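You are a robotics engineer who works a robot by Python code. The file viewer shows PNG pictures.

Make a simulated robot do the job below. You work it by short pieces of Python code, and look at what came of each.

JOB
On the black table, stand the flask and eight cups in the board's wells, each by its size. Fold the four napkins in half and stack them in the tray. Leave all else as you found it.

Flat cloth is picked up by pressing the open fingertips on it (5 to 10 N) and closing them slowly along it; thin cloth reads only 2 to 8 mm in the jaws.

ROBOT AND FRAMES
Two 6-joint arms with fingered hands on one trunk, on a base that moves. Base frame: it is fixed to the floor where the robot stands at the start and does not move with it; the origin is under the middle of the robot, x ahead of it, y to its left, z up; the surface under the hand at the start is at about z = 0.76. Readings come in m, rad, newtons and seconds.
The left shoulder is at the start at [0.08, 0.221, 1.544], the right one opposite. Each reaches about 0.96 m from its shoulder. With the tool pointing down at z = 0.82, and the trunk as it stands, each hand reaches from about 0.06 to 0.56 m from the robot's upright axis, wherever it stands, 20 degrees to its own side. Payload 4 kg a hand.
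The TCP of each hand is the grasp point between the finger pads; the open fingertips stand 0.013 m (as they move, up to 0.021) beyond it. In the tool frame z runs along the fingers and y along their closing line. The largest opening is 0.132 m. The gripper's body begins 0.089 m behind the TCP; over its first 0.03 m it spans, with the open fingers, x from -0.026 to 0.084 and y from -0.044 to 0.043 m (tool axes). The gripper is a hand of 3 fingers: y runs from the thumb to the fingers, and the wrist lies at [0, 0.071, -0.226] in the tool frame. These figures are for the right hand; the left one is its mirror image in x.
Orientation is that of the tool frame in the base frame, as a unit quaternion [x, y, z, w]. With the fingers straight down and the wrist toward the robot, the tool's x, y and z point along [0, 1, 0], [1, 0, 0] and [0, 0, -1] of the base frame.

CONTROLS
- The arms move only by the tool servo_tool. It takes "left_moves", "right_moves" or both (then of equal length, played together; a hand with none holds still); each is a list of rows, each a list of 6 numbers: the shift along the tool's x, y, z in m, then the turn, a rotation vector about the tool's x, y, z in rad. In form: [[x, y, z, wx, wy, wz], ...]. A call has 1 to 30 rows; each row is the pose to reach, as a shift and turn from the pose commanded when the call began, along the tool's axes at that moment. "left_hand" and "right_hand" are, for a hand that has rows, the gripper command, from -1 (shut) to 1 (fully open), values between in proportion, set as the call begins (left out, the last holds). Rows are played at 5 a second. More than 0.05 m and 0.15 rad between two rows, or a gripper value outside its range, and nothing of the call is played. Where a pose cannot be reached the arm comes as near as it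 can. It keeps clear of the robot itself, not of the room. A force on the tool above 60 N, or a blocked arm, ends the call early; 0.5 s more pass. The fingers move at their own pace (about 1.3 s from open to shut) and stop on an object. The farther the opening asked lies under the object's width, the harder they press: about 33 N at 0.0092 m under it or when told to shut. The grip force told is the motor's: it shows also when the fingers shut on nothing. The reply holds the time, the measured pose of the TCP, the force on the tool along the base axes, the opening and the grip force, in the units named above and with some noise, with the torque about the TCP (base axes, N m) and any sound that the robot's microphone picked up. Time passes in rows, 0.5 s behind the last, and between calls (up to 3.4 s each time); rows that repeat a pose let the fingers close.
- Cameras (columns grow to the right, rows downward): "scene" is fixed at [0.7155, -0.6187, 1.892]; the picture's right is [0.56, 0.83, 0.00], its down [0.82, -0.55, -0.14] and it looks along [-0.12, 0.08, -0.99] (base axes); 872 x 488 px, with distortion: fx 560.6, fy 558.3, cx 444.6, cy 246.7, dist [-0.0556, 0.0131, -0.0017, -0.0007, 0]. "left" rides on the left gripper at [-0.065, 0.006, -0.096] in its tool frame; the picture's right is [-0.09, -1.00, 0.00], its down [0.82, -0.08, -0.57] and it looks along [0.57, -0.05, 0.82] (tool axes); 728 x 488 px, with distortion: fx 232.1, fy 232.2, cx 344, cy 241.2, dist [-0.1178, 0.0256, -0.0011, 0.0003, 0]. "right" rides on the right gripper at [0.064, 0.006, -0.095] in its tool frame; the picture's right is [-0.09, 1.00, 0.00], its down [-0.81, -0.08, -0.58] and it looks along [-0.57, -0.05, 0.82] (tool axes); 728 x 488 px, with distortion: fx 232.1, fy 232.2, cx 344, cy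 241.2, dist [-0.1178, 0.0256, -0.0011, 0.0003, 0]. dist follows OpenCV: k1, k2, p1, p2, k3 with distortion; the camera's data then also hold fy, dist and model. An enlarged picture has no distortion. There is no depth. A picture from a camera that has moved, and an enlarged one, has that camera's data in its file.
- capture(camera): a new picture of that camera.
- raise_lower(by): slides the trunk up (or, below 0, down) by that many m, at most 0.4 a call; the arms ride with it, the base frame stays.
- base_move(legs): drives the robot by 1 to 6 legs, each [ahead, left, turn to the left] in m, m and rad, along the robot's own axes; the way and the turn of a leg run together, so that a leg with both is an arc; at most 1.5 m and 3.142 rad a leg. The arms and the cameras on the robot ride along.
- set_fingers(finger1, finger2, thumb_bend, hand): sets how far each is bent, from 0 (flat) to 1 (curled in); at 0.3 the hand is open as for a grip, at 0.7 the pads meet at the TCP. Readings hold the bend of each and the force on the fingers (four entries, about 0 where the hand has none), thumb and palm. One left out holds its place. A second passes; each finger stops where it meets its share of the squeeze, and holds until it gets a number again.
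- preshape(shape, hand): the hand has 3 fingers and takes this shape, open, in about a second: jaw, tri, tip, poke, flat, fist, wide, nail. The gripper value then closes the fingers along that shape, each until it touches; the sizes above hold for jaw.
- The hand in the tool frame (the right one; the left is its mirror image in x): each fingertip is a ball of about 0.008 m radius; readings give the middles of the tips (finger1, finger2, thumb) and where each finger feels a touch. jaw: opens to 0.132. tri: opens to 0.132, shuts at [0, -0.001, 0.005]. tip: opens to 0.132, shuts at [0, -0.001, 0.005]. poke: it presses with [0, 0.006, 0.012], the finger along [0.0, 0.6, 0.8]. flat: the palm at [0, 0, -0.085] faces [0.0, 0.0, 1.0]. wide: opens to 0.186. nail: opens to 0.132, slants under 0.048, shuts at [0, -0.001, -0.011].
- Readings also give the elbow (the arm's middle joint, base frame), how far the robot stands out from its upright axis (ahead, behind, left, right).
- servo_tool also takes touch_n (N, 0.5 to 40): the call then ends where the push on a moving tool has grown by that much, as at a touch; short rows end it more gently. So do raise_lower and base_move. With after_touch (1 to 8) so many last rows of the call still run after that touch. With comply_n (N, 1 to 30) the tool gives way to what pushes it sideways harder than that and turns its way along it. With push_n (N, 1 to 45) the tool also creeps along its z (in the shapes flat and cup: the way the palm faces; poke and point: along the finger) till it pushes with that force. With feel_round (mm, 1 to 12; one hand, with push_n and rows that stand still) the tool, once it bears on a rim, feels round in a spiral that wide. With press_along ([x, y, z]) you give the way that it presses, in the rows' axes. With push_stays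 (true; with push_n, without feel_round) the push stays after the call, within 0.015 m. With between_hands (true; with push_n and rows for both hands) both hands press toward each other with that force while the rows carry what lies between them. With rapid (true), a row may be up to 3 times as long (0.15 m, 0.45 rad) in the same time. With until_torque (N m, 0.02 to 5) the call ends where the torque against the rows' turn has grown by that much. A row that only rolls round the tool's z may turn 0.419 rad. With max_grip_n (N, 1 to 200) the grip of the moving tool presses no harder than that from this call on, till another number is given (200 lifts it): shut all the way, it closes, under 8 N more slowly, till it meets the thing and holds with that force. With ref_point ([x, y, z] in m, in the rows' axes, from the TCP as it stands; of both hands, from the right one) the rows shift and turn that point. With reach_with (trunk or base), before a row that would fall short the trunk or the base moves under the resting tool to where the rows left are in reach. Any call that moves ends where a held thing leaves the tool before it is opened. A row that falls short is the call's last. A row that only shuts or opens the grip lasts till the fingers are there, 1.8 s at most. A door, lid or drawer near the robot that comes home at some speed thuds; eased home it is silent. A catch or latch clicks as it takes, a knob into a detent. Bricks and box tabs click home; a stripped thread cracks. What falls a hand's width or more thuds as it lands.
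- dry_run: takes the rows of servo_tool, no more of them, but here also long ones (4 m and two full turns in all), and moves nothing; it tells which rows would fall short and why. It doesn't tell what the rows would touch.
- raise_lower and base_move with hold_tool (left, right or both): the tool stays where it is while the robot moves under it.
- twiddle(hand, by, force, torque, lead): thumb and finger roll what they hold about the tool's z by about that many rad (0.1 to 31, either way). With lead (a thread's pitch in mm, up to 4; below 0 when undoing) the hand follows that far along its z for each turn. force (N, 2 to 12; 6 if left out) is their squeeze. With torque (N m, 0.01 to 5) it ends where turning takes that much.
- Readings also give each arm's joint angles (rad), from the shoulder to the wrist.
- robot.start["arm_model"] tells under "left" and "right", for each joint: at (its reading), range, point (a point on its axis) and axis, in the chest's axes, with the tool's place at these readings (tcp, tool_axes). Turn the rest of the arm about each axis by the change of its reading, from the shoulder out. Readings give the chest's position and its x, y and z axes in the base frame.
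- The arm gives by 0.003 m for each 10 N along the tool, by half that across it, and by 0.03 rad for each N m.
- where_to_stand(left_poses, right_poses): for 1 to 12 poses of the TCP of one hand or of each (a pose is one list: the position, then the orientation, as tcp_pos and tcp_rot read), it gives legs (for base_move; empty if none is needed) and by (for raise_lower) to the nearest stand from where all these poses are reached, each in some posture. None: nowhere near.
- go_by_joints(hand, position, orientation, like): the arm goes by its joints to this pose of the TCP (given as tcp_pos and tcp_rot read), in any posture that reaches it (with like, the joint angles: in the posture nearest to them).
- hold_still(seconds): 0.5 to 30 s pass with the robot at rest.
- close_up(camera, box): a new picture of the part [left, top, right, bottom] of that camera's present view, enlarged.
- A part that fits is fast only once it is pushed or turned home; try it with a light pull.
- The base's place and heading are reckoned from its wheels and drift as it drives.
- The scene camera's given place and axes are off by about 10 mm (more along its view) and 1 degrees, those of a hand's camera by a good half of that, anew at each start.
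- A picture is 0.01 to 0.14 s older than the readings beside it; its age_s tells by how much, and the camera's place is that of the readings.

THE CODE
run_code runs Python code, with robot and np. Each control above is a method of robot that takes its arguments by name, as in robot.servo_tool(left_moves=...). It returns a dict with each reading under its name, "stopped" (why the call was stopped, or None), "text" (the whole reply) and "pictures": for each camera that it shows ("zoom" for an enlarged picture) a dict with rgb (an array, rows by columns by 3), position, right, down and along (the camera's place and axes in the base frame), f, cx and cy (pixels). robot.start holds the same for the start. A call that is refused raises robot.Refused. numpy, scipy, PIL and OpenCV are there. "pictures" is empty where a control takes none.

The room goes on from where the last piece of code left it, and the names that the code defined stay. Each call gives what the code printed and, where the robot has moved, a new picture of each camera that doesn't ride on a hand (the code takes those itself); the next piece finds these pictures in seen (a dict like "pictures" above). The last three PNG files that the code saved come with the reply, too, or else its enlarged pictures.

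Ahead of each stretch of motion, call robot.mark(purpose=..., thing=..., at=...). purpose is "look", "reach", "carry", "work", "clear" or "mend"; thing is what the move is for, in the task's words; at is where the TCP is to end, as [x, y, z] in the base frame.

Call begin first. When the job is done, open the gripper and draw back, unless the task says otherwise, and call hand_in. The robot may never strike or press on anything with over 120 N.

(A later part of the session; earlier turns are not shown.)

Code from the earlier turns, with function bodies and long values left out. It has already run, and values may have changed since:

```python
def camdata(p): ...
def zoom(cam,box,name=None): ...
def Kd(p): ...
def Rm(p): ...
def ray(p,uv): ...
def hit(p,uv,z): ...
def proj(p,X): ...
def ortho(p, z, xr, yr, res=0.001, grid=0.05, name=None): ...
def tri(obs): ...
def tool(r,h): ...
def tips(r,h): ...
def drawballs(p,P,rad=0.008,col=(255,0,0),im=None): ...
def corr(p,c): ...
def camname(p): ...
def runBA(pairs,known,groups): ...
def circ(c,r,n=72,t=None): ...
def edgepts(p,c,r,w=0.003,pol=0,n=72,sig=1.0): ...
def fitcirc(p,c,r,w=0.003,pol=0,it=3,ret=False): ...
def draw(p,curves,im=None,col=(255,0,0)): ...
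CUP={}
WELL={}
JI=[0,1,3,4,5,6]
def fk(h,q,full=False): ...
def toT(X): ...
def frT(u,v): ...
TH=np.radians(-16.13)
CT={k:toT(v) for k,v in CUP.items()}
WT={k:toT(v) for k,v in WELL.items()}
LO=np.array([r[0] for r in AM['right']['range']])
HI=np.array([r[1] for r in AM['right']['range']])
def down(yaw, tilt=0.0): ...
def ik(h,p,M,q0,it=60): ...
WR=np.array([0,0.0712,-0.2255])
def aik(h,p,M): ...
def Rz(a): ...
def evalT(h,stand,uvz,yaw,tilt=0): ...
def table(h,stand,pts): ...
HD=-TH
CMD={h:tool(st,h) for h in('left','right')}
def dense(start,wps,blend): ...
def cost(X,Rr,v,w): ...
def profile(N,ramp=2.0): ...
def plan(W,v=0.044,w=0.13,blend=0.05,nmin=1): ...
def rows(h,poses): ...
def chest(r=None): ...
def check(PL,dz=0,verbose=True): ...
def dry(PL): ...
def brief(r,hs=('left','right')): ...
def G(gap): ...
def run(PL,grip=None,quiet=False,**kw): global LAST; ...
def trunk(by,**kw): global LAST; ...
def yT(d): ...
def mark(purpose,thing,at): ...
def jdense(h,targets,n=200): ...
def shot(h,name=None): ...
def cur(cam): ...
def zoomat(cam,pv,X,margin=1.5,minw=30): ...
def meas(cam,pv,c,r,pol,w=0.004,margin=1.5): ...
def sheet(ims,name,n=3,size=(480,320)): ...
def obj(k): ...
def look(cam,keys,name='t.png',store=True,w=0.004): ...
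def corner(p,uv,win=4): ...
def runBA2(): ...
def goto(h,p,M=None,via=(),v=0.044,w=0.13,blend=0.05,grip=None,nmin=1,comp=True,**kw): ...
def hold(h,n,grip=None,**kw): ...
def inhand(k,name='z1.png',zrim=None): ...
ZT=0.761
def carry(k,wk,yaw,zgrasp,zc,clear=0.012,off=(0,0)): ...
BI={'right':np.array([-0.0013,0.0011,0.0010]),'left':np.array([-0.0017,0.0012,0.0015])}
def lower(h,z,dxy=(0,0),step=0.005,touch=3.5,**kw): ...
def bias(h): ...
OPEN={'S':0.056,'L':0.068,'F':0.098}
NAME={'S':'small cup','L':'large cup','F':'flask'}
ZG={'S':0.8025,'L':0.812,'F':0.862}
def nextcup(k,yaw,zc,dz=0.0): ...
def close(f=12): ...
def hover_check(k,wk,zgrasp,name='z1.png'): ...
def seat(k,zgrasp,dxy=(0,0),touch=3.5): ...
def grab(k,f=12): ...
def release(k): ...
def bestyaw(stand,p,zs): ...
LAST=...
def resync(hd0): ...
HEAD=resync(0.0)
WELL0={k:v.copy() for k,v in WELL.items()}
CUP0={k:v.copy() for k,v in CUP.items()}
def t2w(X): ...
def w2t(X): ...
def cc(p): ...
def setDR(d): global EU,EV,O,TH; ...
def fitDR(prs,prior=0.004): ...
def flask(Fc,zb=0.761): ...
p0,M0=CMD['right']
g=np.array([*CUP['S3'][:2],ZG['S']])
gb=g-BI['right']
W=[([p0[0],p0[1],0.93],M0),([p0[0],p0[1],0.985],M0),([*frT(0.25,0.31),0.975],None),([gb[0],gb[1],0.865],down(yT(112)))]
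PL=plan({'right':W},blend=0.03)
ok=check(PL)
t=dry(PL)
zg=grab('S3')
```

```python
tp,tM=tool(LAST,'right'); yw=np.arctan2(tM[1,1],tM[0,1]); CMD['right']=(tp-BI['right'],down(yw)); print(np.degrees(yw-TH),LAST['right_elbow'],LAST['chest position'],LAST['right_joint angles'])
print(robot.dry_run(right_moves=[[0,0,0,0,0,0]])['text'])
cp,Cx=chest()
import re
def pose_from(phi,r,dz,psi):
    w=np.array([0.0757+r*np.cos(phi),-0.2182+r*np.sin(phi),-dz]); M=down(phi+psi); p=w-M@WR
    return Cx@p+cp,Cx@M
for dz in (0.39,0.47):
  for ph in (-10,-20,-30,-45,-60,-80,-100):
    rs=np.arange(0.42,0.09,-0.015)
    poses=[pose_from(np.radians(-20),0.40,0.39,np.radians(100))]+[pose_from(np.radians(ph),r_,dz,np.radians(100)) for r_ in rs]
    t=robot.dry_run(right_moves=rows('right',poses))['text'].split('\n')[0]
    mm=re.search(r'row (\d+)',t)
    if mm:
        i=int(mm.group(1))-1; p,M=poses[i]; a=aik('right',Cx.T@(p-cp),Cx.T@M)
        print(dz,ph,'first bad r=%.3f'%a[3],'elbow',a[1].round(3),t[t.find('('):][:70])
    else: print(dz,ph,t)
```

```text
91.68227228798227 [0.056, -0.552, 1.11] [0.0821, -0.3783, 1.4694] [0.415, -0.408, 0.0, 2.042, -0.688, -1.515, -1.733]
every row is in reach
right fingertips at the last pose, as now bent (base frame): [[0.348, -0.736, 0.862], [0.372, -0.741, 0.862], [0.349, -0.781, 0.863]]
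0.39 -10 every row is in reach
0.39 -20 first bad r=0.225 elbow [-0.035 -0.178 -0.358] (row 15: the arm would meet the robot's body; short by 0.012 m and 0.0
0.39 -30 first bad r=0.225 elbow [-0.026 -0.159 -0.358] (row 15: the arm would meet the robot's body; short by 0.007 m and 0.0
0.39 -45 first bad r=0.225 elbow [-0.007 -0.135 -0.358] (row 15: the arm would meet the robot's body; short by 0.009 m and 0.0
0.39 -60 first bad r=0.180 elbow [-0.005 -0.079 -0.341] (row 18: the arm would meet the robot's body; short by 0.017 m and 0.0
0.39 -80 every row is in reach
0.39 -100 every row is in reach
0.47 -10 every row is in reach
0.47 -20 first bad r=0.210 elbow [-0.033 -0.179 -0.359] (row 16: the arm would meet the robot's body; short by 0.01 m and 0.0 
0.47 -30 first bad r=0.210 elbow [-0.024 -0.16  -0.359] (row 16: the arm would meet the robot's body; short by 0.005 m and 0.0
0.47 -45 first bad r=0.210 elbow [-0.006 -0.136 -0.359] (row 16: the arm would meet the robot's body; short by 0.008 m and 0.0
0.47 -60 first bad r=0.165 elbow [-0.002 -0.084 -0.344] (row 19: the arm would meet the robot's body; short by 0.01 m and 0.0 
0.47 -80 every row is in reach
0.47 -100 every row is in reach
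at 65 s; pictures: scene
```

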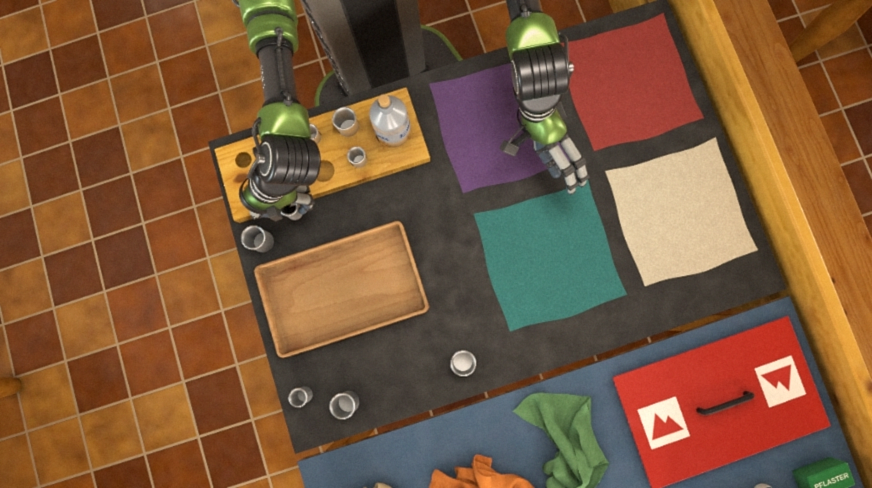

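```python
def elbowgap(el): return np.hypot(max(el[0]+0.10,0),max(abs(el[1])-0.09,0))-0.112
def segd(a,b,c0,c1):
    t=np.linspace(0,1,15)[:,None]; A=a+(b-a)*t
    z=np.clip(A[:,2],c0[2],c1[2]); return np.sqrt((A[:,0]-c0[0])**2+(A[:,1]-c0[1])**2+(A[:,2]-z)**2).min()
FT0=np.array([*WT['big'],0.8]); FT1=np.array([*WT['big'],0.945])
def evalS(h,stand,uvz,yaw,tilt=0):
    u0,v0,hd,H=stand; c=np.array([u0,v0,H]); Rh=Rz(hd)
    p=Rh.T@(np.array(uvz)-c); M=Rh.T@down(yaw,tilt)
    a=aik(h,p,M)
    if a is None: return -1
    q,el,d,r=a; mg=np.minimum(q-LO,HI-q)[JI]
    w=Rh@(p+M@WR)+c; e=Rh@el+c
    fl=segd(e,w,FT0,FT1)-0.075-0.012
    return min(mg.min(),(0.721-d)*8,abs(q[5])-0.2,(r-0.06)*3,elbowgap(el)*10,fl*8)
yy=np.radians(np.arange(30,171,10))
def besty(stand,p,zs):
    m=[min(evalS('right',stand,[*p,z],y) for z in zs) for y in yy]; i=int(np.argmax(m)); return float(round(m[i],2)),int(round(np.degrees(yy[i])))
import time; t0=time.time()
out=[]
for hd in (16,0,-15):
  for su in (-0.06,-0.03,0.0):
    for sv in (0.18,0.22,0.26,0.32,0.38,0.44):
        h_=np.radians(hd); ax=np.array([su,sv])-Rz(h_)[:2,:2]@[0.0757,-0.218]
        for H in (1.40,1.47):
            s=(ax[0],ax[1],h_,H)
            b={k:besty(s,WT[k],(0.815,0.885)) for k in ('f2','f3','f4','n3','n4')}
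            out.append((min(v[0] for v in b.values()),hd,su,sv,H,ax.round(2).tolist(),b))
out.sort(key=lambda x:-x[0]); print(time.time()-t0)
for o in out[:22]:
    h_=np.radians(o[1]); far={}
    for H in (1.46,1.43,1.40,1.37,1.34,1.31):
        f={k:besty((*o[5],h_,H),CT[k],(0.805,)) for k in ('L3','L4','S4')}
        if min(v[0] for v in f.values())>0.08: far=(H,f); break
    print(o,far)
```

```text
2.830871820449829
(0.41, 16, -0.03, 0.44, 1.47, [-0.16, 0.63], {'f2': (0.41, 170), 'f3': (0.45, 150), 'f4': (0.57, 60), 'n3': (0.52, 60), 'n4': (0.47, 40)}) (1.31, {'L3': (0.49, 120), 'L4': (0.17, 140), 'S4': (0.14, 160)})
(0.4, 16, 0.0, 0.44, 1.47, [-0.13, 0.63], {'f2': (0.43, 160), 'f3': (0.4, 90), 'f4': (0.51, 50), 'n3': (0.47, 60), 'n4': (0.4, 30)}) (1.37, {'L3': (0.55, 130), 'L4': (0.16, 140), 'S4': (0.11, 160)})
(0.38, 16, -0.06, 0.44, 1.47, [-0.19, 0.63], {'f2': (0.38, 170), 'f3': (0.51, 160), 'f4': (0.64, 80), 'n3': (0.57, 60), 'n4': (0.53, 50)}) {}
(0.33, 16, -0.06, 0.44, 1.4, [-0.19, 0.63], {'f2': (0.33, 170), 'f3': (0.48, 170), 'f4': (0.44, 150), 'n3': (0.41, 60), 'n4': (0.5, 70)}) {}
(0.29, 16, -0.03, 0.44, 1.4, [-0.16, 0.63], {'f2': (0.29, 170), 'f3': (0.42, 160), 'f4': (0.36, 150), 'n3': (0.35, 70), 'n4': (0.41, 70)}) (1.31, {'L3': (0.49, 120), 'L4': (0.17, 140), 'S4': (0.14, 160)})
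(0.28, 0, -0.03, 0.44, 1.47, [-0.11, 0.66], {'f2': (0.28, 50), 'f3': (0.63, 170), 'f4': (0.62, 160), 'n3': (0.5, 50), 'n4': (0.66, 70)}) (1.31, {'L3': (0.44, 130), 'L4': (0.12, 140), 'S4': (0.1, 160)})
(0.28, -15, -0.03, 0.44, 1.47, [-0.05, 0.67], {'f2': (0.28, 50), 'f3': (0.63, 170), 'f4': (0.72, 160), 'n3': (0.52, 170), 'n4': (0.69, 150)}) (1.31, {'L3': (0.45, 120), 'L4': (0.14, 140), 'S4': (0.11, 160)})
(0.27, 16, 0.0, 0.44, 1.4, [-0.13, 0.63], {'f2': (0.27, 170), 'f3': (0.32, 160), 'f4': (0.3, 140), 'n3': (0.31, 80), 'n4': (0.3, 80)}) (1.37, {'L3': (0.55, 130), 'L4': (0.16, 140), 'S4': (0.11, 160)})
(0.27, 0, -0.06, 0.44, 1.47, [-0.14, 0.66], {'f2': (0.27, 60), 'f3': (0.66, 170), 'f4': (0.69, 160), 'n3': (0.55, 160), 'n4': (0.73, 70)}) {}
(0.27, -15, -0.06, 0.38, 1.47, [-0.08, 0.61], {'f2': (0.33, 70), 'f3': (0.49, 70), 'f4': (0.69, 80), 'n3': (0.27, 40), 'n4': (0.61, 160)}) (1.31, {'L3': (0.36, 140), 'L4': (0.11, 150), 'S4': (0.14, 140)})
(0.27, -15, -0.06, 0.44, 1.47, [-0.08, 0.67], {'f2': (0.27, 60), 'f3': (0.66, 170), 'f4': (0.73, 160), 'n3': (0.57, 170), 'n4': (0.73, 70)}) {}
(0.23, 16, -0.06, 0.38, 1.47, [-0.19, 0.57], {'f2': (0.23, 60), 'f3': (0.49, 70), 'f4': (0.69, 80), 'n3': (0.41, 140), 'n4': (0.6, 70)}) (1.31, {'L3': (0.4, 140), 'L4': (0.13, 170), 'S4': (0.18, 140)})
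(0.23, 16, 0.0, 0.38, 1.47, [-0.13, 0.57], {'f2': (0.23, 170), 'f3': (0.45, 150), 'f4': (0.6, 70), 'n3': (0.36, 90), 'n4': (0.47, 40)}) (1.4, {'L3': (0.52, 150), 'L4': (0.21, 170), 'S4': (0.19, 170)})
(0.23, 0, -0.06, 0.38, 1.47, [-0.14, 0.6], {'f2': (0.23, 60), 'f3': (0.49, 70), 'f4': (0.69, 80), 'n3': (0.33, 170), 'n4': (0.59, 60)}) (1.31, {'L3': (0.35, 140), 'L4': (0.1, 150), 'S4': (0.13, 140)})
(0.22, 0, 0.0, 0.44, 1.47, [-0.08, 0.66], {'f2': (0.22, 40), 'f3': (0.57, 170), 'f4': (0.56, 150), 'n3': (0.46, 40), 'n4': (0.57, 70)}) (1.34, {'L3': (0.55, 120), 'L4': (0.22, 140), 'S4': (0.18, 160)})
(0.22, -15, 0.0, 0.44, 1.47, [-0.02, 0.67], {'f2': (0.22, 40), 'f3': (0.57, 170), 'f4': (0.65, 160), 'n3': (0.52, 160), 'n4': (0.62, 140)}) (1.34, {'L3': (0.55, 120), 'L4': (0.22, 170), 'S4': (0.19, 160)})
(0.21, -15, -0.03, 0.38, 1.47, [-0.05, 0.61], {'f2': (0.21, 60), 'f3': (0.41, 60), 'f4': (0.64, 170), 'n3': (0.21, 30), 'n4': (0.59, 160)}) (1.37, {'L3': (0.4, 150), 'L4': (0.11, 150), 'S4': (0.12, 140)})
(0.2, 0, -0.06, 0.44, 1.4, [-0.14, 0.66], {'f2': (0.2, 170), 'f3': (0.48, 170), 'f4': (0.58, 160), 'n3': (0.41, 60), 'n4': (0.53, 70)}) {}
(0.19, 0, -0.06, 0.38, 1.4, [-0.14, 0.6], {'f2': (0.19, 70), 'f3': (0.39, 80), 'f4': (0.51, 170), 'n3': (0.29, 170), 'n4': (0.43, 160)}) (1.31, {'L3': (0.35, 140), 'L4': (0.1, 150), 'S4': (0.13, 140)})
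(0.19, 0, 0.0, 0.44, 1.4, [-0.08, 0.66], {'f2': (0.19, 170), 'f3': (0.33, 170), 'f4': (0.33, 170), 'n3': (0.35, 150), 'n4': (0.39, 130)}) (1.34, {'L3': (0.55, 120), 'L4': (0.22, 140), 'S4': (0.18, 160)})
(0.17, 16, 0.0, 0.38, 1.4, [-0.13, 0.57], {'f2': (0.17, 170), 'f3': (0.3, 170), 'f4': (0.36, 140), 'n3': (0.25, 40), 'n4': (0.39, 50)}) (1.4, {'L3': (0.52, 150), 'L4': (0.21, 170), 'S4': (0.19, 170)})
(0.17, -15, -0.06, 0.18, 1.47, [-0.08, 0.41], {'f2': (0.4, 130), 'f3': (0.39, 110), 'f4': (0.35, 80), 'n3': (0.24, 90), 'n4': (0.17, 80)}) (1.34, {'L3': (0.12, 170), 'L4': (0.27, 160), 'S4': (0.46, 140)})
at 65 s; pictures: none, as the robot has not moved
```

```python
def pathm(stand,a,ya,b,yb,zc):
    pts_=[([*a],ya),([a[0],a[1],zc],ya)]+[([a[0]+(b[0]-a[0])*t,a[1]+(b[1]-a[1])*t,zc],ya+(yb-ya)*t) for t in (0.15,0.3,0.45,0.6,0.75,0.88,1.0)]+[([*b],yb)]
    return min(evalS('right',stand,p,np.radians(y)) for p,y in pts_)
def dp(stand,seq,y0,Y=np.arange(40,171,10)):
    best={y0:(9,0,[y0])}
    for (a,_),(b,zc) in zip(seq[:-1],seq[1:]):
        nb={}
        for yb in Y:
            if evalS('right',stand,b,np.radians(yb))<0: continue
            c=[]
            for ya,(m_,rot,pth) in best.items():
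                if abs(ya-yb)>100: continue
                mm=min(m_,pathm(stand,a,ya,b,yb,zc)); c.append((min(mm,0.15)-0.0001*(rot+abs(ya-yb)),mm,rot+abs(ya-yb),pth+[int(yb)]))
            if c: x=max(c,key=lambda x:x[0]); nb[yb]=x[1:]
        best=nb
        if not best: return None
    return max(best.values(),key=lambda x:min(x[0],0.15)-0.0001*x[1])
now=toT(tool(LAST,'right')[0]); ax=toT(LAST['chest position']); print(now,ax)
def seqfor(s):
    d=np.array(s[:2])-ax
    return [([*(now+d),0.8676-(1.469-s[3])*0],0),([*WT['f3'],0.815],0.868),([*CT['S4'],0.802],0.868),([*WT['n4'],0.815],0.88),([*CT['L1'],0.812],0.87),([*WT['n3'],0.823],0.892),([*CT['L4'],0.812],0.88),([*WT['f4'],0.823],0.87),([*CT['L3'],0.812],0.88),([*WT['f2'],0.823],0.88)]
t0=time.time()
for s in [(-0.13,0.57,HD,1.41),(-0.13,0.60,HD,1.39),(-0.145,0.58,HD,1.39),(-0.115,0.60,HD,1.41)]:
    print(s,dp(s,seqfor(s),92),time.time()-t0)
```

```text
[0.2281 0.1519] [-0.1402  0.4419]
(-0.13, 0.57, np.float64(0.2815216083466853), 1.41) (np.float64(-0.1455705329356942), np.int64(242), [92, 40, 110, 90, 90, 90, 110, 100, 170, 170]) 1.297565221786499
(-0.13, 0.6, np.float64(0.2815216083466853), 1.39) (np.float64(-0.017121217192054755), np.int64(382), [92, 50, 130, 70, 70, 160, 170, 160, 120, 170]) 2.686345338821411
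(-0.145, 0.58, np.float64(0.2815216083466853), 1.39) (np.float64(0.001285075306447142), np.int64(342), [92, 40, 130, 90, 90, 90, 120, 110, 140, 50]) 3.9734113216400146
(-0.115, 0.6, np.float64(0.2815216083466853), 1.41) (np.float64(-0.007614540579917728), np.int64(232), [92, 40, 110, 90, 90, 90, 110, 100, 100, 40]) 5.258390665054321
at 65 s; pictures: none, as the robot has not moved
```

```python
def seqfor(s,dip):
    d=np.array(s[:2])-ax; zf=0.81+dip
    return [([*(now+d),0.8676],0),([*WT['f3'],0.815],0.868),([*CT['S4'],zf],zf),([*WT['n4'],0.815],zf),([*CT['L1'],0.812],0.87),([*WT['n3'],0.823],0.892),([*CT['L4'],zf],zf),([*WT['f4'],0.823],zf),([*CT['L3'],0.812],0.88),([*WT['f2'],0.823],0.88)]
for s,dip in [((-0.13,0.63,HD,1.469),0.11),((-0.12,0.64,HD,1.469),0.11),((-0.14,0.61,HD,1.469),0.11),((-0.115,0.66,HD,1.469),0.12),((-0.13,0.65,HD,1.469),0.13)]:
    print(s,dip,dp(s,seqfor(s,dip),92))
```

```text
(-0.13, 0.63, np.float64(0.2815216083466853), 1.469) 0.11 (np.float64(-0.005109165019819839), np.int64(192), [92, 40, 100, 90, 90, 90, 100, 100, 120, 80])
(-0.12, 0.64, np.float64(0.2815216083466853), 1.469) 0.11 (np.float64(-0.016968488989895225), np.int64(142), [92, 40, 100, 90, 90, 90, 100, 100, 110, 110])
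(-0.14, 0.61, np.float64(0.2815216083466853), 1.469) 0.11 (np.float64(0.00476315599483329), np.int64(212), [92, 40, 100, 90, 90, 90, 110, 100, 140, 160])
(-0.115, 0.66, np.float64(0.2815216083466853), 1.469) 0.12 (np.float64(-0.01849667833269064), np.int64(132), [92, 40, 100, 90, 90, 90, 100, 100, 100, 100])
(-0.13, 0.65, np.float64(0.2815216083466853), 1.469) 0.13 (np.float64(0.00016998113776062196), np.int64(162), [92, 40, 100, 90, 90, 90, 100, 100, 120, 110])
at 65 s; pictures: none, as the robot has not moved
```

```python
for s,dip in [((-0.13,0.63,HD,1.469),0.11),((-0.14,0.61,HD,1.469),0.11),((-0.13,0.60,HD,1.469),0.10),((-0.13,0.58,HD,1.469),0.08),((-0.13,0.60,HD,1.39),0.0),((-0.145,0.58,HD,1.39),0.0),((-0.115,0.60,HD,1.41),0.0)]:
    sq=seqfor(s,dip)
    if dip==0: sq=[(p,max(z,0.88)) for p,z in sq]
    first={y:round(min(evalS('right',s,[sq[0][0][0]+(sq[1][0][0]-sq[0][0][0])*t,sq[0][0][1]+(sq[1][0][1]-sq[0][0][1])*t,0.865],np.radians(92+(y-92)*t)) for t in (0.15,0.3,0.5,0.7,0.85,1)),2) for y in (50,60,70,80,90)}
    print(s,dip,dp(s,sq[1:],70),str(first).replace('np.float64',''))
```

```text
(-0.13, 0.63, np.float64(0.2815216083466853), 1.469) 0.11 (np.float64(0.15283549729492404), np.int64(330), [70, 130, 80, 80, 80, 130, 90, 140, 60]) {50: (-0.02), 60: (-0.04), 70: (-0.06), 80: (-0.09), 90: (-0.12)}
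(-0.14, 0.61, np.float64(0.2815216083466853), 1.469) 0.11 (np.float64(0.1640776858585804), np.int64(320), [70, 130, 90, 90, 90, 130, 100, 150, 50]) {50: (-0.01), 60: (-0.03), 70: (-0.05), 80: (-0.09), 90: (-0.12)}
(-0.13, 0.6, np.float64(0.2815216083466853), 1.469) 0.1 (np.float64(0.15020136838461973), np.int64(270), [70, 110, 80, 80, 80, 120, 100, 140, 40]) {50: (-0.03), 60: (-0.05), 70: (-0.09), 80: (-0.12), 90: (-0.16)}
(-0.13, 0.58, np.float64(0.2815216083466853), 1.469) 0.08 (np.float64(0.03051202079394577), np.int64(230), [70, 120, 90, 90, 90, 120, 100, 120, 40]) {50: (-0.04), 60: (-0.07), 70: (-0.11), 80: (-0.14), 90: (-0.19)}
(-0.13, 0.6, np.float64(0.2815216083466853), 1.39) 0.0 (np.float64(-0.017121217192054755), np.int64(340), [70, 140, 70, 70, 160, 170, 160, 120, 170]) {50: (0.02), 60: (-0.0), 70: (-0.04), 80: (-0.08), 90: (-0.11)}
(-0.145, 0.58, np.float64(0.2815216083466853), 1.39) 0.0 (np.float64(0.001285075306447142), np.int64(260), [70, 130, 90, 90, 90, 120, 110, 140, 50]) {50: (0.04), 60: (0.02), 70: (-0.02), 80: (-0.05), 90: (-0.09)}
(-0.115, 0.6, np.float64(0.2815216083466853), 1.41) 0.0 (np.float64(0.07179753444339687), np.int64(310), [70, 130, 80, 80, 90, 120, 100, 140, 40]) {50: (-0.04), 60: (-0.08), 70: (-0.12), 80: (-0.15), 90: (-0.19)}
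at 65 s; pictures: none, as the robot has not moved
```

```python
def check(PL,dz=0,verbose=True):
    cp,Cx=chest(); cp=cp+[0,0,dz]; ok=True
    f0=np.array([*WELL['big'][:2],0.8]); f1=np.array([*WELL['big'][:2],0.945])
    for h in PL:
        Q=[];D=[];E=[];EG=[];FL=[]
        for p,M in PL[h]:
            a=aik(h,Cx.T@(p-cp),Cx.T@M)
            if a is None: print(h,'OUT OF REACH',p); ok=False; continue
            Q.append(a[0]);D.append(a[2]);E.append(Cx@a[1]+cp);EG.append(elbowgap(a[1])); FL.append(segd(E[-1],p+M@WR,f0,f1)-0.087)
        if not Q: continue
        Q=np.array(Q); mg=np.minimum(Q-LO,HI-Q)[:,JI].min(0); dq=np.abs(np.diff(Q,axis=0)).max() if len(Q)>1 else 0
        if verbose: print(h,'rows',len(PL[h]),'margins',mg.round(2),'dmax %.3f'%max(D),'dq %.2f'%dq,'elbowgap %.3f'%min(EG),'flask %.3f'%min(FL))
        if mg.min()<-0.015 or dq>0.8 or min(FL)<0.005: ok=False
    if ok:
        t=dry(PL)
        if 'short' in t: print(t); ok=False
    return ok
def drive(u0,v0,turn=0.0,**kw):
    global LAST,HEAD
    d=frT(u0,v0)-np.array(LAST['chest position'][:2]); d=Rz(-HEAD)[:2,:2]@d
    keep={h:CMD[h] for h in CMD if kw.get('hold_tool') in (h,'both')}
    r=robot.base_move(legs=[[float(d[0]),float(d[1]),float(turn)]],**kw); LAST=r; HEAD=resync(HEAD)
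    for h in keep: CMD[h]=(CMD[h][0],keep[h][1])
    brief(r); print('axis',toT(r['chest position']),'heading',np.degrees(HEAD-TH)); return r
mark('carry','small cup',[*WELL['f3'][:2],0.813])
drive(-0.143,0.61,hold_tool='right')
R12=shot('right','r.png')
```

```text
t=69.3 stop=None chest z 1.469
 left p=[ 0.654  -0.1485  0.926 ] err(mm)=[-1.7  1.2  1.5] rot=[-0.001  0.002 -0.   ] F=[-0.5, -0.8, -0.4] gap=0.0498 grip=0.1
 right p=[ 0.3577 -0.7562  0.8675] err(mm)=[-1.3  0.8  0. ] rot=[ 0.002 -0.002  0.002] F=[-0.7, 0.2, -2.0] gap=0.0272 grip=12.2
axis [-0.1422  0.6137] heading 16.325771630794886
at 69 s; pictures: scene, r.png
```

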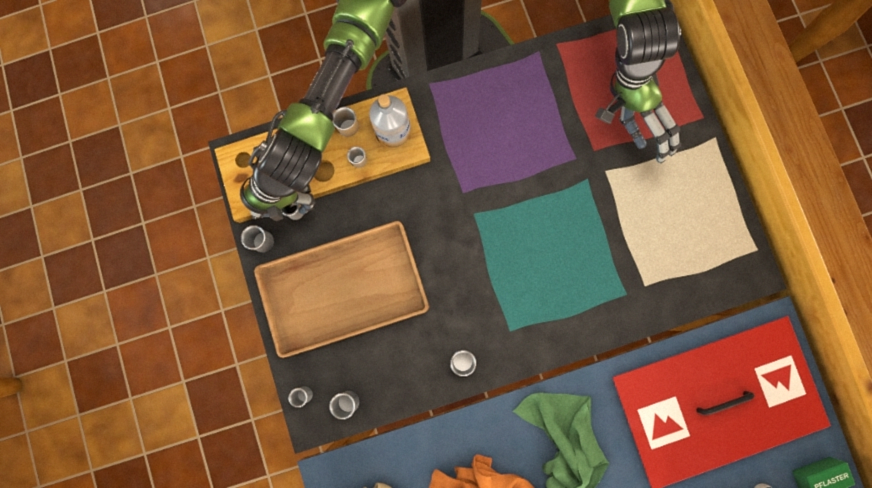

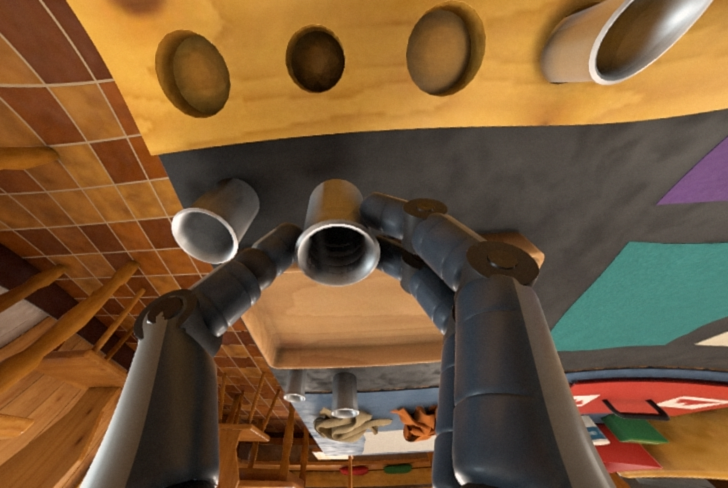

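```python
def reloc(cam,keys,w=0.007,name='z1.png',qmin=0.6):
    m=look(cam,keys,None,store=False,w=w); T={**WELL0,**CUP0}
    fitDR([(T[k],m[k]['c']) for k in m if m[k]['q']>qmin])
    m=look(cam,keys,name,store=False,w=0.0025)
    fitDR([(T[k],m[k]['c']) for k in m if m[k]['q']>qmin]); return m
m=reloc('right',['f4','f3','f2','L1','L4','S4'])
```

```text
f4 [ 0.2626 -0.8147  0.7917] d(mm) [2.1 2.3] dia 0.0466 q 1.00
f3 [ 0.2837 -0.7418  0.7917] d(mm) [2.  2.2] dia 0.0345 q 1.00
f2 not in view
L1 [ 0.3513 -0.8542  0.8239] d(mm) [1.7 3. ] dia 0.0478 q 1.00
L4 [ 0.7228 -0.8837  0.8239] d(mm) [2.7 2. ] dia 0.0493 q 0.71
S4 [ 0.6634 -0.9502  0.8112] d(mm) [3.9 1.4] dia 0.0364 q 0.72
DR [ 0.0044 -0.0034 -0.0013] res(mm) [ 0.2 -0.   0.3  0.1  0.6 -0.7 -0.5 -0.  -1.7  0.6]
f4 [ 0.2626 -0.8147  0.7917] d(mm) [-0.3  0. ] dia 0.0466 q 1.00
f3 [ 0.2836 -0.7418  0.7917] d(mm) [-0.4 -0.1] dia 0.0345 q 0.96
f2 [ 0.3046 -0.6686  0.7917] d(mm) [-0.3  0.2] dia 0.0466 q 0.99
L1 [ 0.3513 -0.8542  0.8239] d(mm) [-0.7  0.7] dia 0.0478 q 1.00
L4 [ 0.7222 -0.8834  0.8239] d(mm) [-0.1  0.3] dia 0.0484 q 0.76
S4 [ 0.6634 -0.9501  0.8112] d(mm) [ 1.7 -0.6] dia 0.0364 q 0.74
DR [ 0.0039 -0.0034 -0.001 ] res(mm) [ 0.   0.1  0.1  0.2  0.1 -0.1  0.5 -0.6 -0.1 -0.1 -1.9  0.7]
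at 69 s; pictures: z1.png
```

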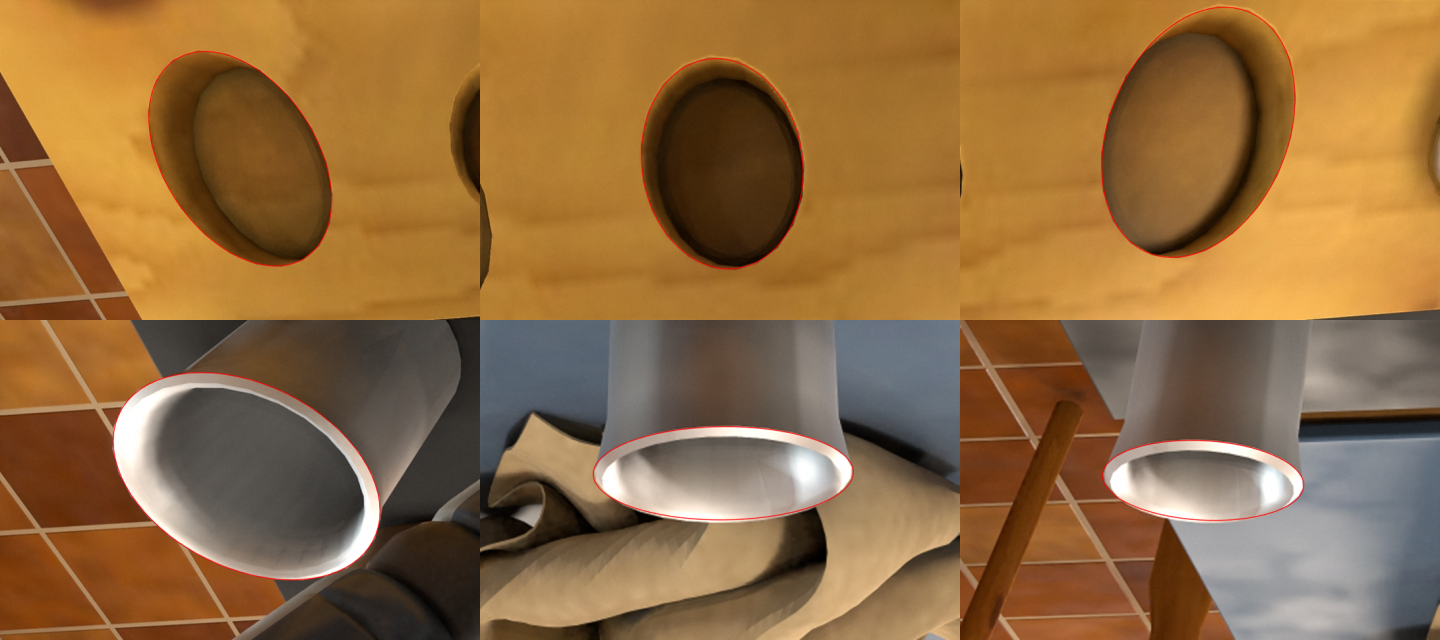

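```python
tgt=np.array([*WELL['f3'][:2],zg+(WELL['f3'][2]-ZT)+0.012]); p0=CMD['right'][0]
goto('right',tgt,down(yT(80)),via=[([tgt[0]+0.012,tgt[1]-0.004,0.865],None)],v=0.03,blend=0.03)
hover_check('S3','f3',zg)
m=look('right',['n3','f2','f4','n4'],None,store=False,w=0.002)
```

```text
right rows 5 margins [0.72 0.86 0.63 2.29 0.79 0.78] dmax 0.484 dq 0.06 elbowgap 0.048 flask 0.067
t=70.8 stop=None chest z 1.469
 right p=[ 0.2835 -0.742   0.8442] err(mm)=[-1.5  0.4 -0.2] rot=[-0.002 -0.001  0.001] F=[-0.5, -0.5, -2.0] gap=0.0273 grip=11.7
  >> right joints allow a turn about the tool's z of: [1.222, -0.524]
px per mm at foot 8.2
n3 [ 0.2105 -0.7207  0.7917] d(mm) [-0.2 -0.1] dia 0.0465 q 0.96
f2 [ 0.3045 -0.6685  0.7917] d(mm) [-0.2  0.1] dia 0.0467 q 1.00
f4 [ 0.2626 -0.8146  0.7917] d(mm) [-0.   0.1] dia 0.0466 q 0.90
n4 [ 0.1895 -0.7937  0.7917] d(mm) [-0.1 -0. ] dia 0.0348 q 1.00
at 71 s; pictures: scene, z1.png
```

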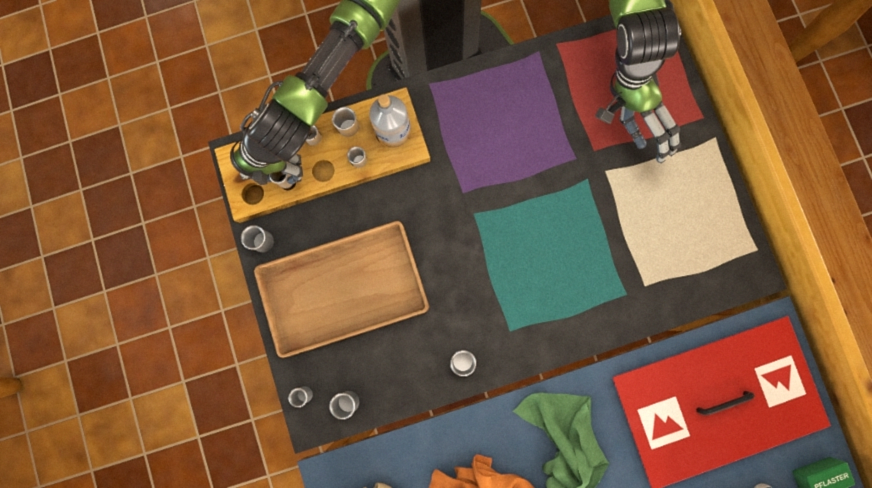

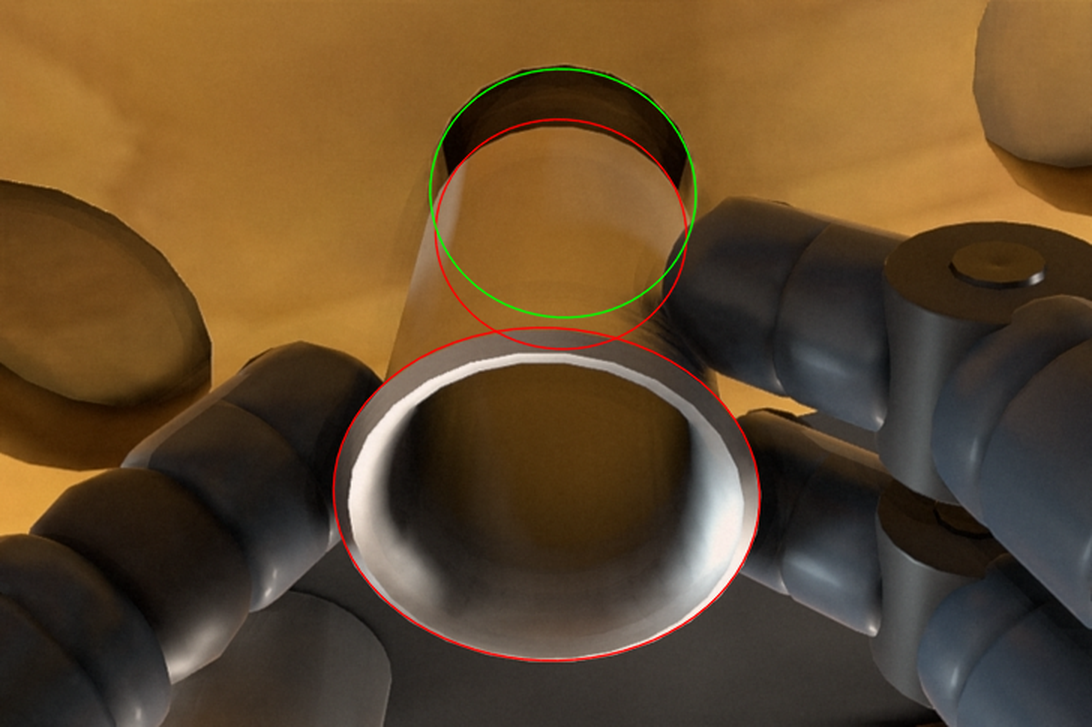

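```python
DIP=0.105
def overfar(k,yaw):
    p0,M0=CMD['right']; g=np.array([*CUP[k][:2],ZG[k[0]]]); mark('reach',NAME[k[0]],g)
    via=[([p0[0],p0[1],p0[2]+0.025],M0),([p0[0],p0[1],0.885],None)]
    return goto('right',g+[0,0,DIP],down(yT(yaw)),via=via,blend=0.035,grip=G(OPEN[k[0]]))
if seat('S3',zg):
    release('S3'); overfar('S4',132)
    m=look('right',['S4','L4'],None,store=False,w=0.003); print(tool(LAST,'right')[0]-m['S4']['c'])
```

```text
t=73.0 stop=stopped in row 7 (right hand): the force on the tool changed by as much as was asked; the commanded pose now lies on the row's line, as far along as the tool got chest z 1.469
 right p=[ 0.284  -0.7419  0.8124] err(mm)=[0. 0. 0.] rot=[-0.002 -0.001  0.003] F=[-0.5, 0.5, 0.1] gap=0.0274 grip=11.9
  >> right joints allow a turn about the tool's z of: [1.396, -0.524] | stopped in row 7 (right hand): the force on the tool changed by as much as was asked; the commanded pose now lies on the row's line, as far along as the tool got
seated at 0.8124, expected 0.8129
t=74.2 stop=None chest z 1.469
 right p=[ 0.284  -0.7417  0.8124] err(mm)=[-1.   0.7  0. ] rot=[-0.002 -0.001  0.003] F=[-0.3, 0.1, -0.3] gap=0.0495 grip=0.2
  >> right joints allow a turn about the tool's z of: [1.396, -0.524]
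right rows 13 margins [0.71 0.85 0.53 2.28 0.78 0.32] dmax 0.710 dq 0.25 elbowgap 0.046 flask 0.059
t=77.3 stop=None chest z 1.469
 right p=[ 0.6619 -0.9494  0.9071] err(mm)=[-0.9  0.8 -0.4] rot=[ 0.001  0.004 -0.003] F=[-0.5, 0.7, 0.5] gap=0.0557 grip=0.0
  >> right joints allow a turn about the tool's z of: [0.524, -0.175]
S4 [ 0.6619 -0.9494  0.8112] d(mm) [ 0.4 -0. ] dia 0.0360 q 0.76
L4 [ 0.7222 -0.8839  0.8239] d(mm) [ 0.1 -0.3] dia 0.0478 q 0.85
[0.     0.     0.0959]
at 77 s; pictures: scene, 193_zoom.png, 194_zoom.png
```

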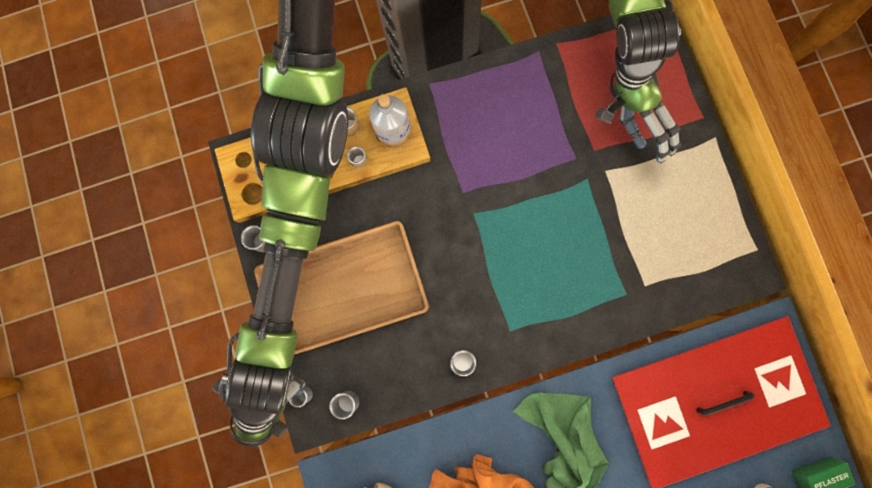

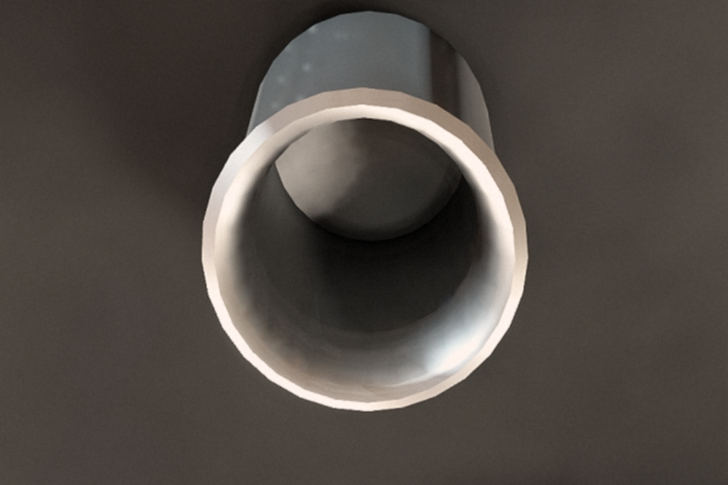

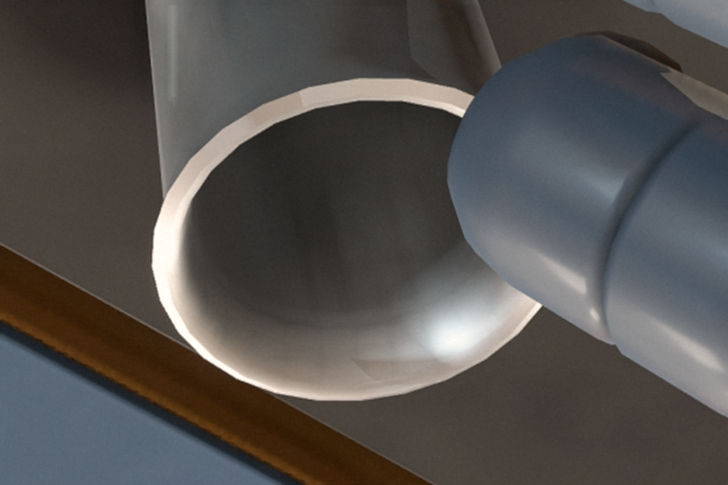

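```python
def carryfar(k,wk,yaw,zgrasp,zc,clear=0.012,via=()):
    tgt=np.array([*WELL[wk][:2],zgrasp+(WELL[wk][2]-ZT)+clear]); mark('carry',NAME[k[0]],[*tgt[:2],tgt[2]-clear-0.02])
    trunk(DIP); M=down(yT(yaw)); b=BI['right']
    return goto('right',tgt,M,via=list(via)+[([tgt[0]-b[0],tgt[1]-b[1],zc],M)],v=0.04,blend=0.035)
trunk(-DIP); zg=grab('S4')
carryfar('S4','n4',88,zg,0.885); hover_check('S4','n4',zg)
m=look('right',['n3','f4'],None,store=False,w=0.002)
```

```text
t=79.2 stop=None chest z 1.363
 left p=[ 0.6538 -0.1487  0.8221] err(mm)=[-1.9  1.   3.5] rot=[-0.001  0.002 -0.   ] F=[-0.4, -1.3, 0.1] gap=0.0498 grip=0.2
 right p=[ 0.6616 -0.9498  0.8028] err(mm)=[-1.2  0.4  1.2] rot=[ 0.002  0.002 -0.003] F=[0.2, 0.7, 0.7] gap=0.0557 grip=0.1
S4 [ 0.6607 -0.9499  0.8127] dia 0.0355 q 0.82 off [-0.9 -0.1  9.9]
t=81.0 stop=None chest z 1.363
 right p=[ 0.6618 -0.9499  0.8021] err(mm)=[-1.   0.3  0.5] rot=[ 0.002  0.002 -0.003] F=[0.2, 0.4, 0.6] gap=0.0282 grip=8.4
  >> right joints allow a turn about the tool's z of: [0.524, -0.175]
[[0.0117, 0.0217, 0.0043], [-0.0122, 0.0232, 0.0055], [0.0002, -0.02, 0.0032]] [3.4, 4.1, 0.1, 0.1, 7.9, 0.1]
t=82.9 stop=None chest z 1.469
 left p=[ 0.6538 -0.149   0.9254] err(mm)=[-1.9  0.7  1. ] rot=[-0.001  0.002 -0.   ] F=[-0.3, -0.8, -0.2] gap=0.0498 grip=0.1
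 right p=[ 0.662  -0.9494  0.9065] err(mm)=[-0.8  0.8 -0.9] rot=[ 0.002  0.002 -0.003] F=[0.4, 0.7, -0.5] gap=0.0271 grip=11.9
right rows 15 margins [0.32 0.92 0.62 2.53 0.88 0.27] dmax 0.697 dq 0.21 elbowgap 0.080 flask 0.080
t=86.5 stop=None chest z 1.469
 right p=[ 0.1891 -0.793   0.845 ] err(mm)=[-1.8  1.4  0.2] rot=[ 0.001 -0.004 -0.002] F=[-0.1, 0.1, -0.2] gap=0.0271 grip=11.9
  >> right joints allow a turn about the tool's z of: [1.745, -0.175]
px per mm at foot 8.3
n3 [ 0.2105 -0.7204  0.7917] d(mm) [-0.2  0.2] dia 0.0467 q 0.93
f4 [ 0.2627 -0.8145  0.7917] d(mm) [0.1 0.2] dia 0.0465 q 0.75
at 86 s; pictures: scene, r.png, z1.png
```

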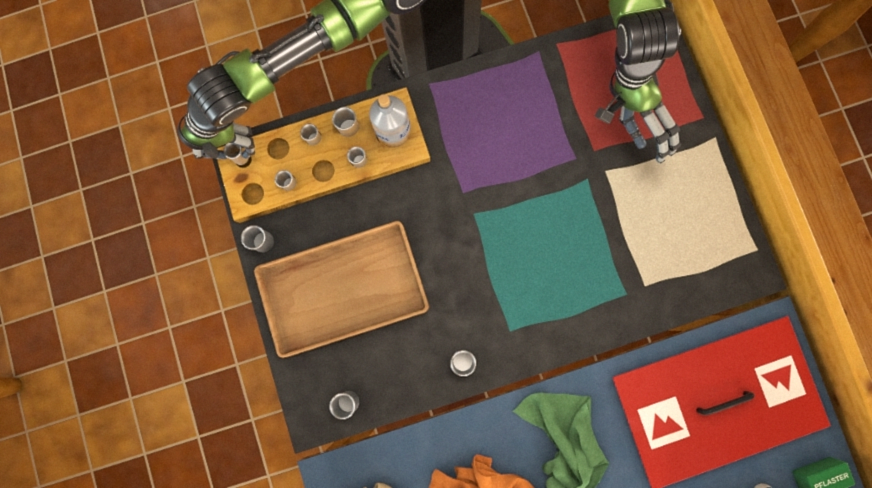

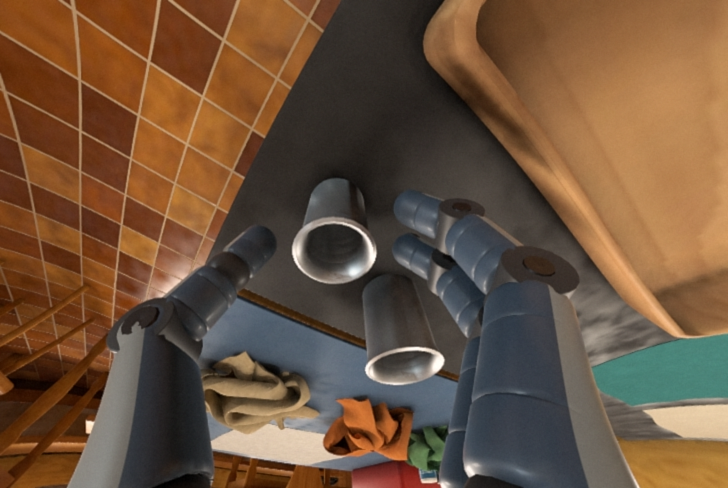

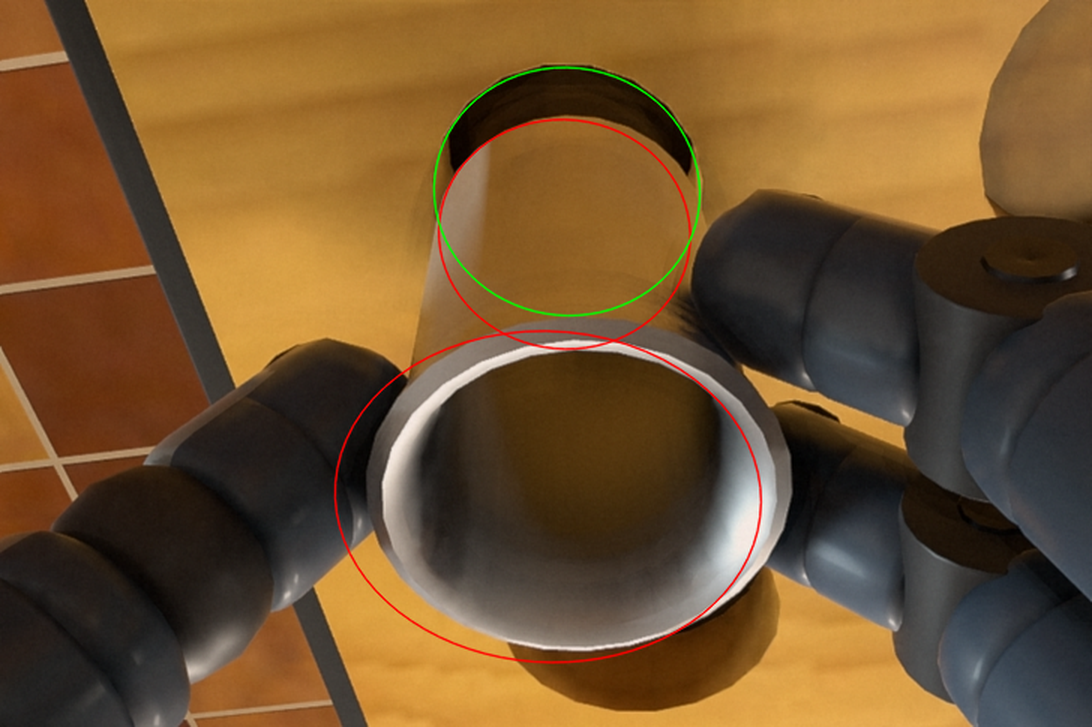

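```python
def tooloff(x,y): return (CMD['right'][1]@np.array([x,y,0]))[:2]
def nextcup(k,yaw,zc,dz=0.0):
    p0=CMD['right'][0]; g=np.array([*CUP[k][:2],ZG[k[0]]]); M=down(yT(yaw)); b=BI['right']
    mark('reach',NAME[k[0]],g)
    via=[([p0[0],p0[1],min(zc,p0[2]+0.025)],CMD['right'][1]),([p0[0],p0[1],zc],None),([g[0]-b[0],g[1]-b[1],zc],M)]
    return goto('right',g+[0,0,dz],M,via=via,v=0.04,blend=0.035,grip=G(OPEN[k[0]]))
if seat('S4',zg,tooloff(0,-0.001)):
    release('S4'); nextcup('L1',88,0.875); zg=grab('L1')
    carry('L1','n3',82,zg,0.895); hover_check('L1','n3',zg)
```

```text
t=88.7 stop=stopped in row 7 (right hand): the force on the tool changed by as much as was asked; the commanded pose now lies on the row's line, as far along as the tool got chest z 1.469
 right p=[ 0.1892 -0.795   0.8135] err(mm)=[0. 0. 0.] rot=[ 0.001 -0.004 -0.002] F=[-0.7, 0.2, 0.6] gap=0.0268 grip=12.3
  >> right joints allow a turn about the tool's z of: [1.92, -0.175] | stopped in row 7 (right hand): the force on the tool changed by as much as was asked; the commanded pose now lies on the row's line, as far along as the tool got
seated at 0.8135, expected 0.8133
t=89.9 stop=None chest z 1.469
 right p=[ 0.1892 -0.7948  0.8135] err(mm)=[-1.4  0.6  0. ] rot=[-0.001 -0.004 -0.002] F=[0.1, 0.1, 0.0] gap=0.0493 grip=0.1
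  >> right joints allow a turn about the tool's z of: [1.92, -0.175]
right rows 9 margins [0.33 0.93 0.67 2.32 0.84 0.28] dmax 0.586 dq 0.11 elbowgap 0.081 flask 0.068
t=92.2 stop=None chest z 1.469
 right p=[ 0.3514 -0.8548  0.8119] err(mm)=[-1.6  0.8 -0.1] rot=[ 0.001 -0.004 -0.002] F=[0.2, -0.3, -0.7] gap=0.0676 grip=0.1
  >> right joints allow a turn about the tool's z of: [1.92, -0.524]
L1 [ 0.351  -0.8543  0.8254] dia 0.0456 q 0.82 off [-0.4  0.5 13.5]
t=94.0 stop=None chest z 1.469
 right p=[ 0.3519 -0.8546  0.8115] err(mm)=[-1.1  1.  -0.5] rot=[ 0.001 -0.004 -0.002] F=[0.1, 0.0, -0.7] gap=0.0406 grip=12.1
  >> right joints allow a turn about the tool's z of: [1.92, -0.524]
[[0.0117, 0.0287, 0.0045], [-0.0125, 0.028, 0.0059], [-0.0004, -0.0276, 0.004]] [5.3, 5.6, 0.0, 0.1, 10.5, 0.0]
right rows 9 margins [0.46 0.74 0.47 2.33 0.75 0.54] dmax 0.575 dq 0.14 elbowgap 0.046 flask 0.070
t=97.0 stop=None chest z 1.469
 right p=[ 0.2101 -0.7202  0.8535] err(mm)=[-1.9  1.2 -0.7] rot=[-0.003 -0.003  0.003] F=[-0.1, -0.2, -1.1] gap=0.0403 grip=12.0
  >> right joints allow a turn about the tool's z of: [1.571, -0.349]
px per mm at foot 6.3
at 97 s; pictures: scene, r.png, z1.png
```

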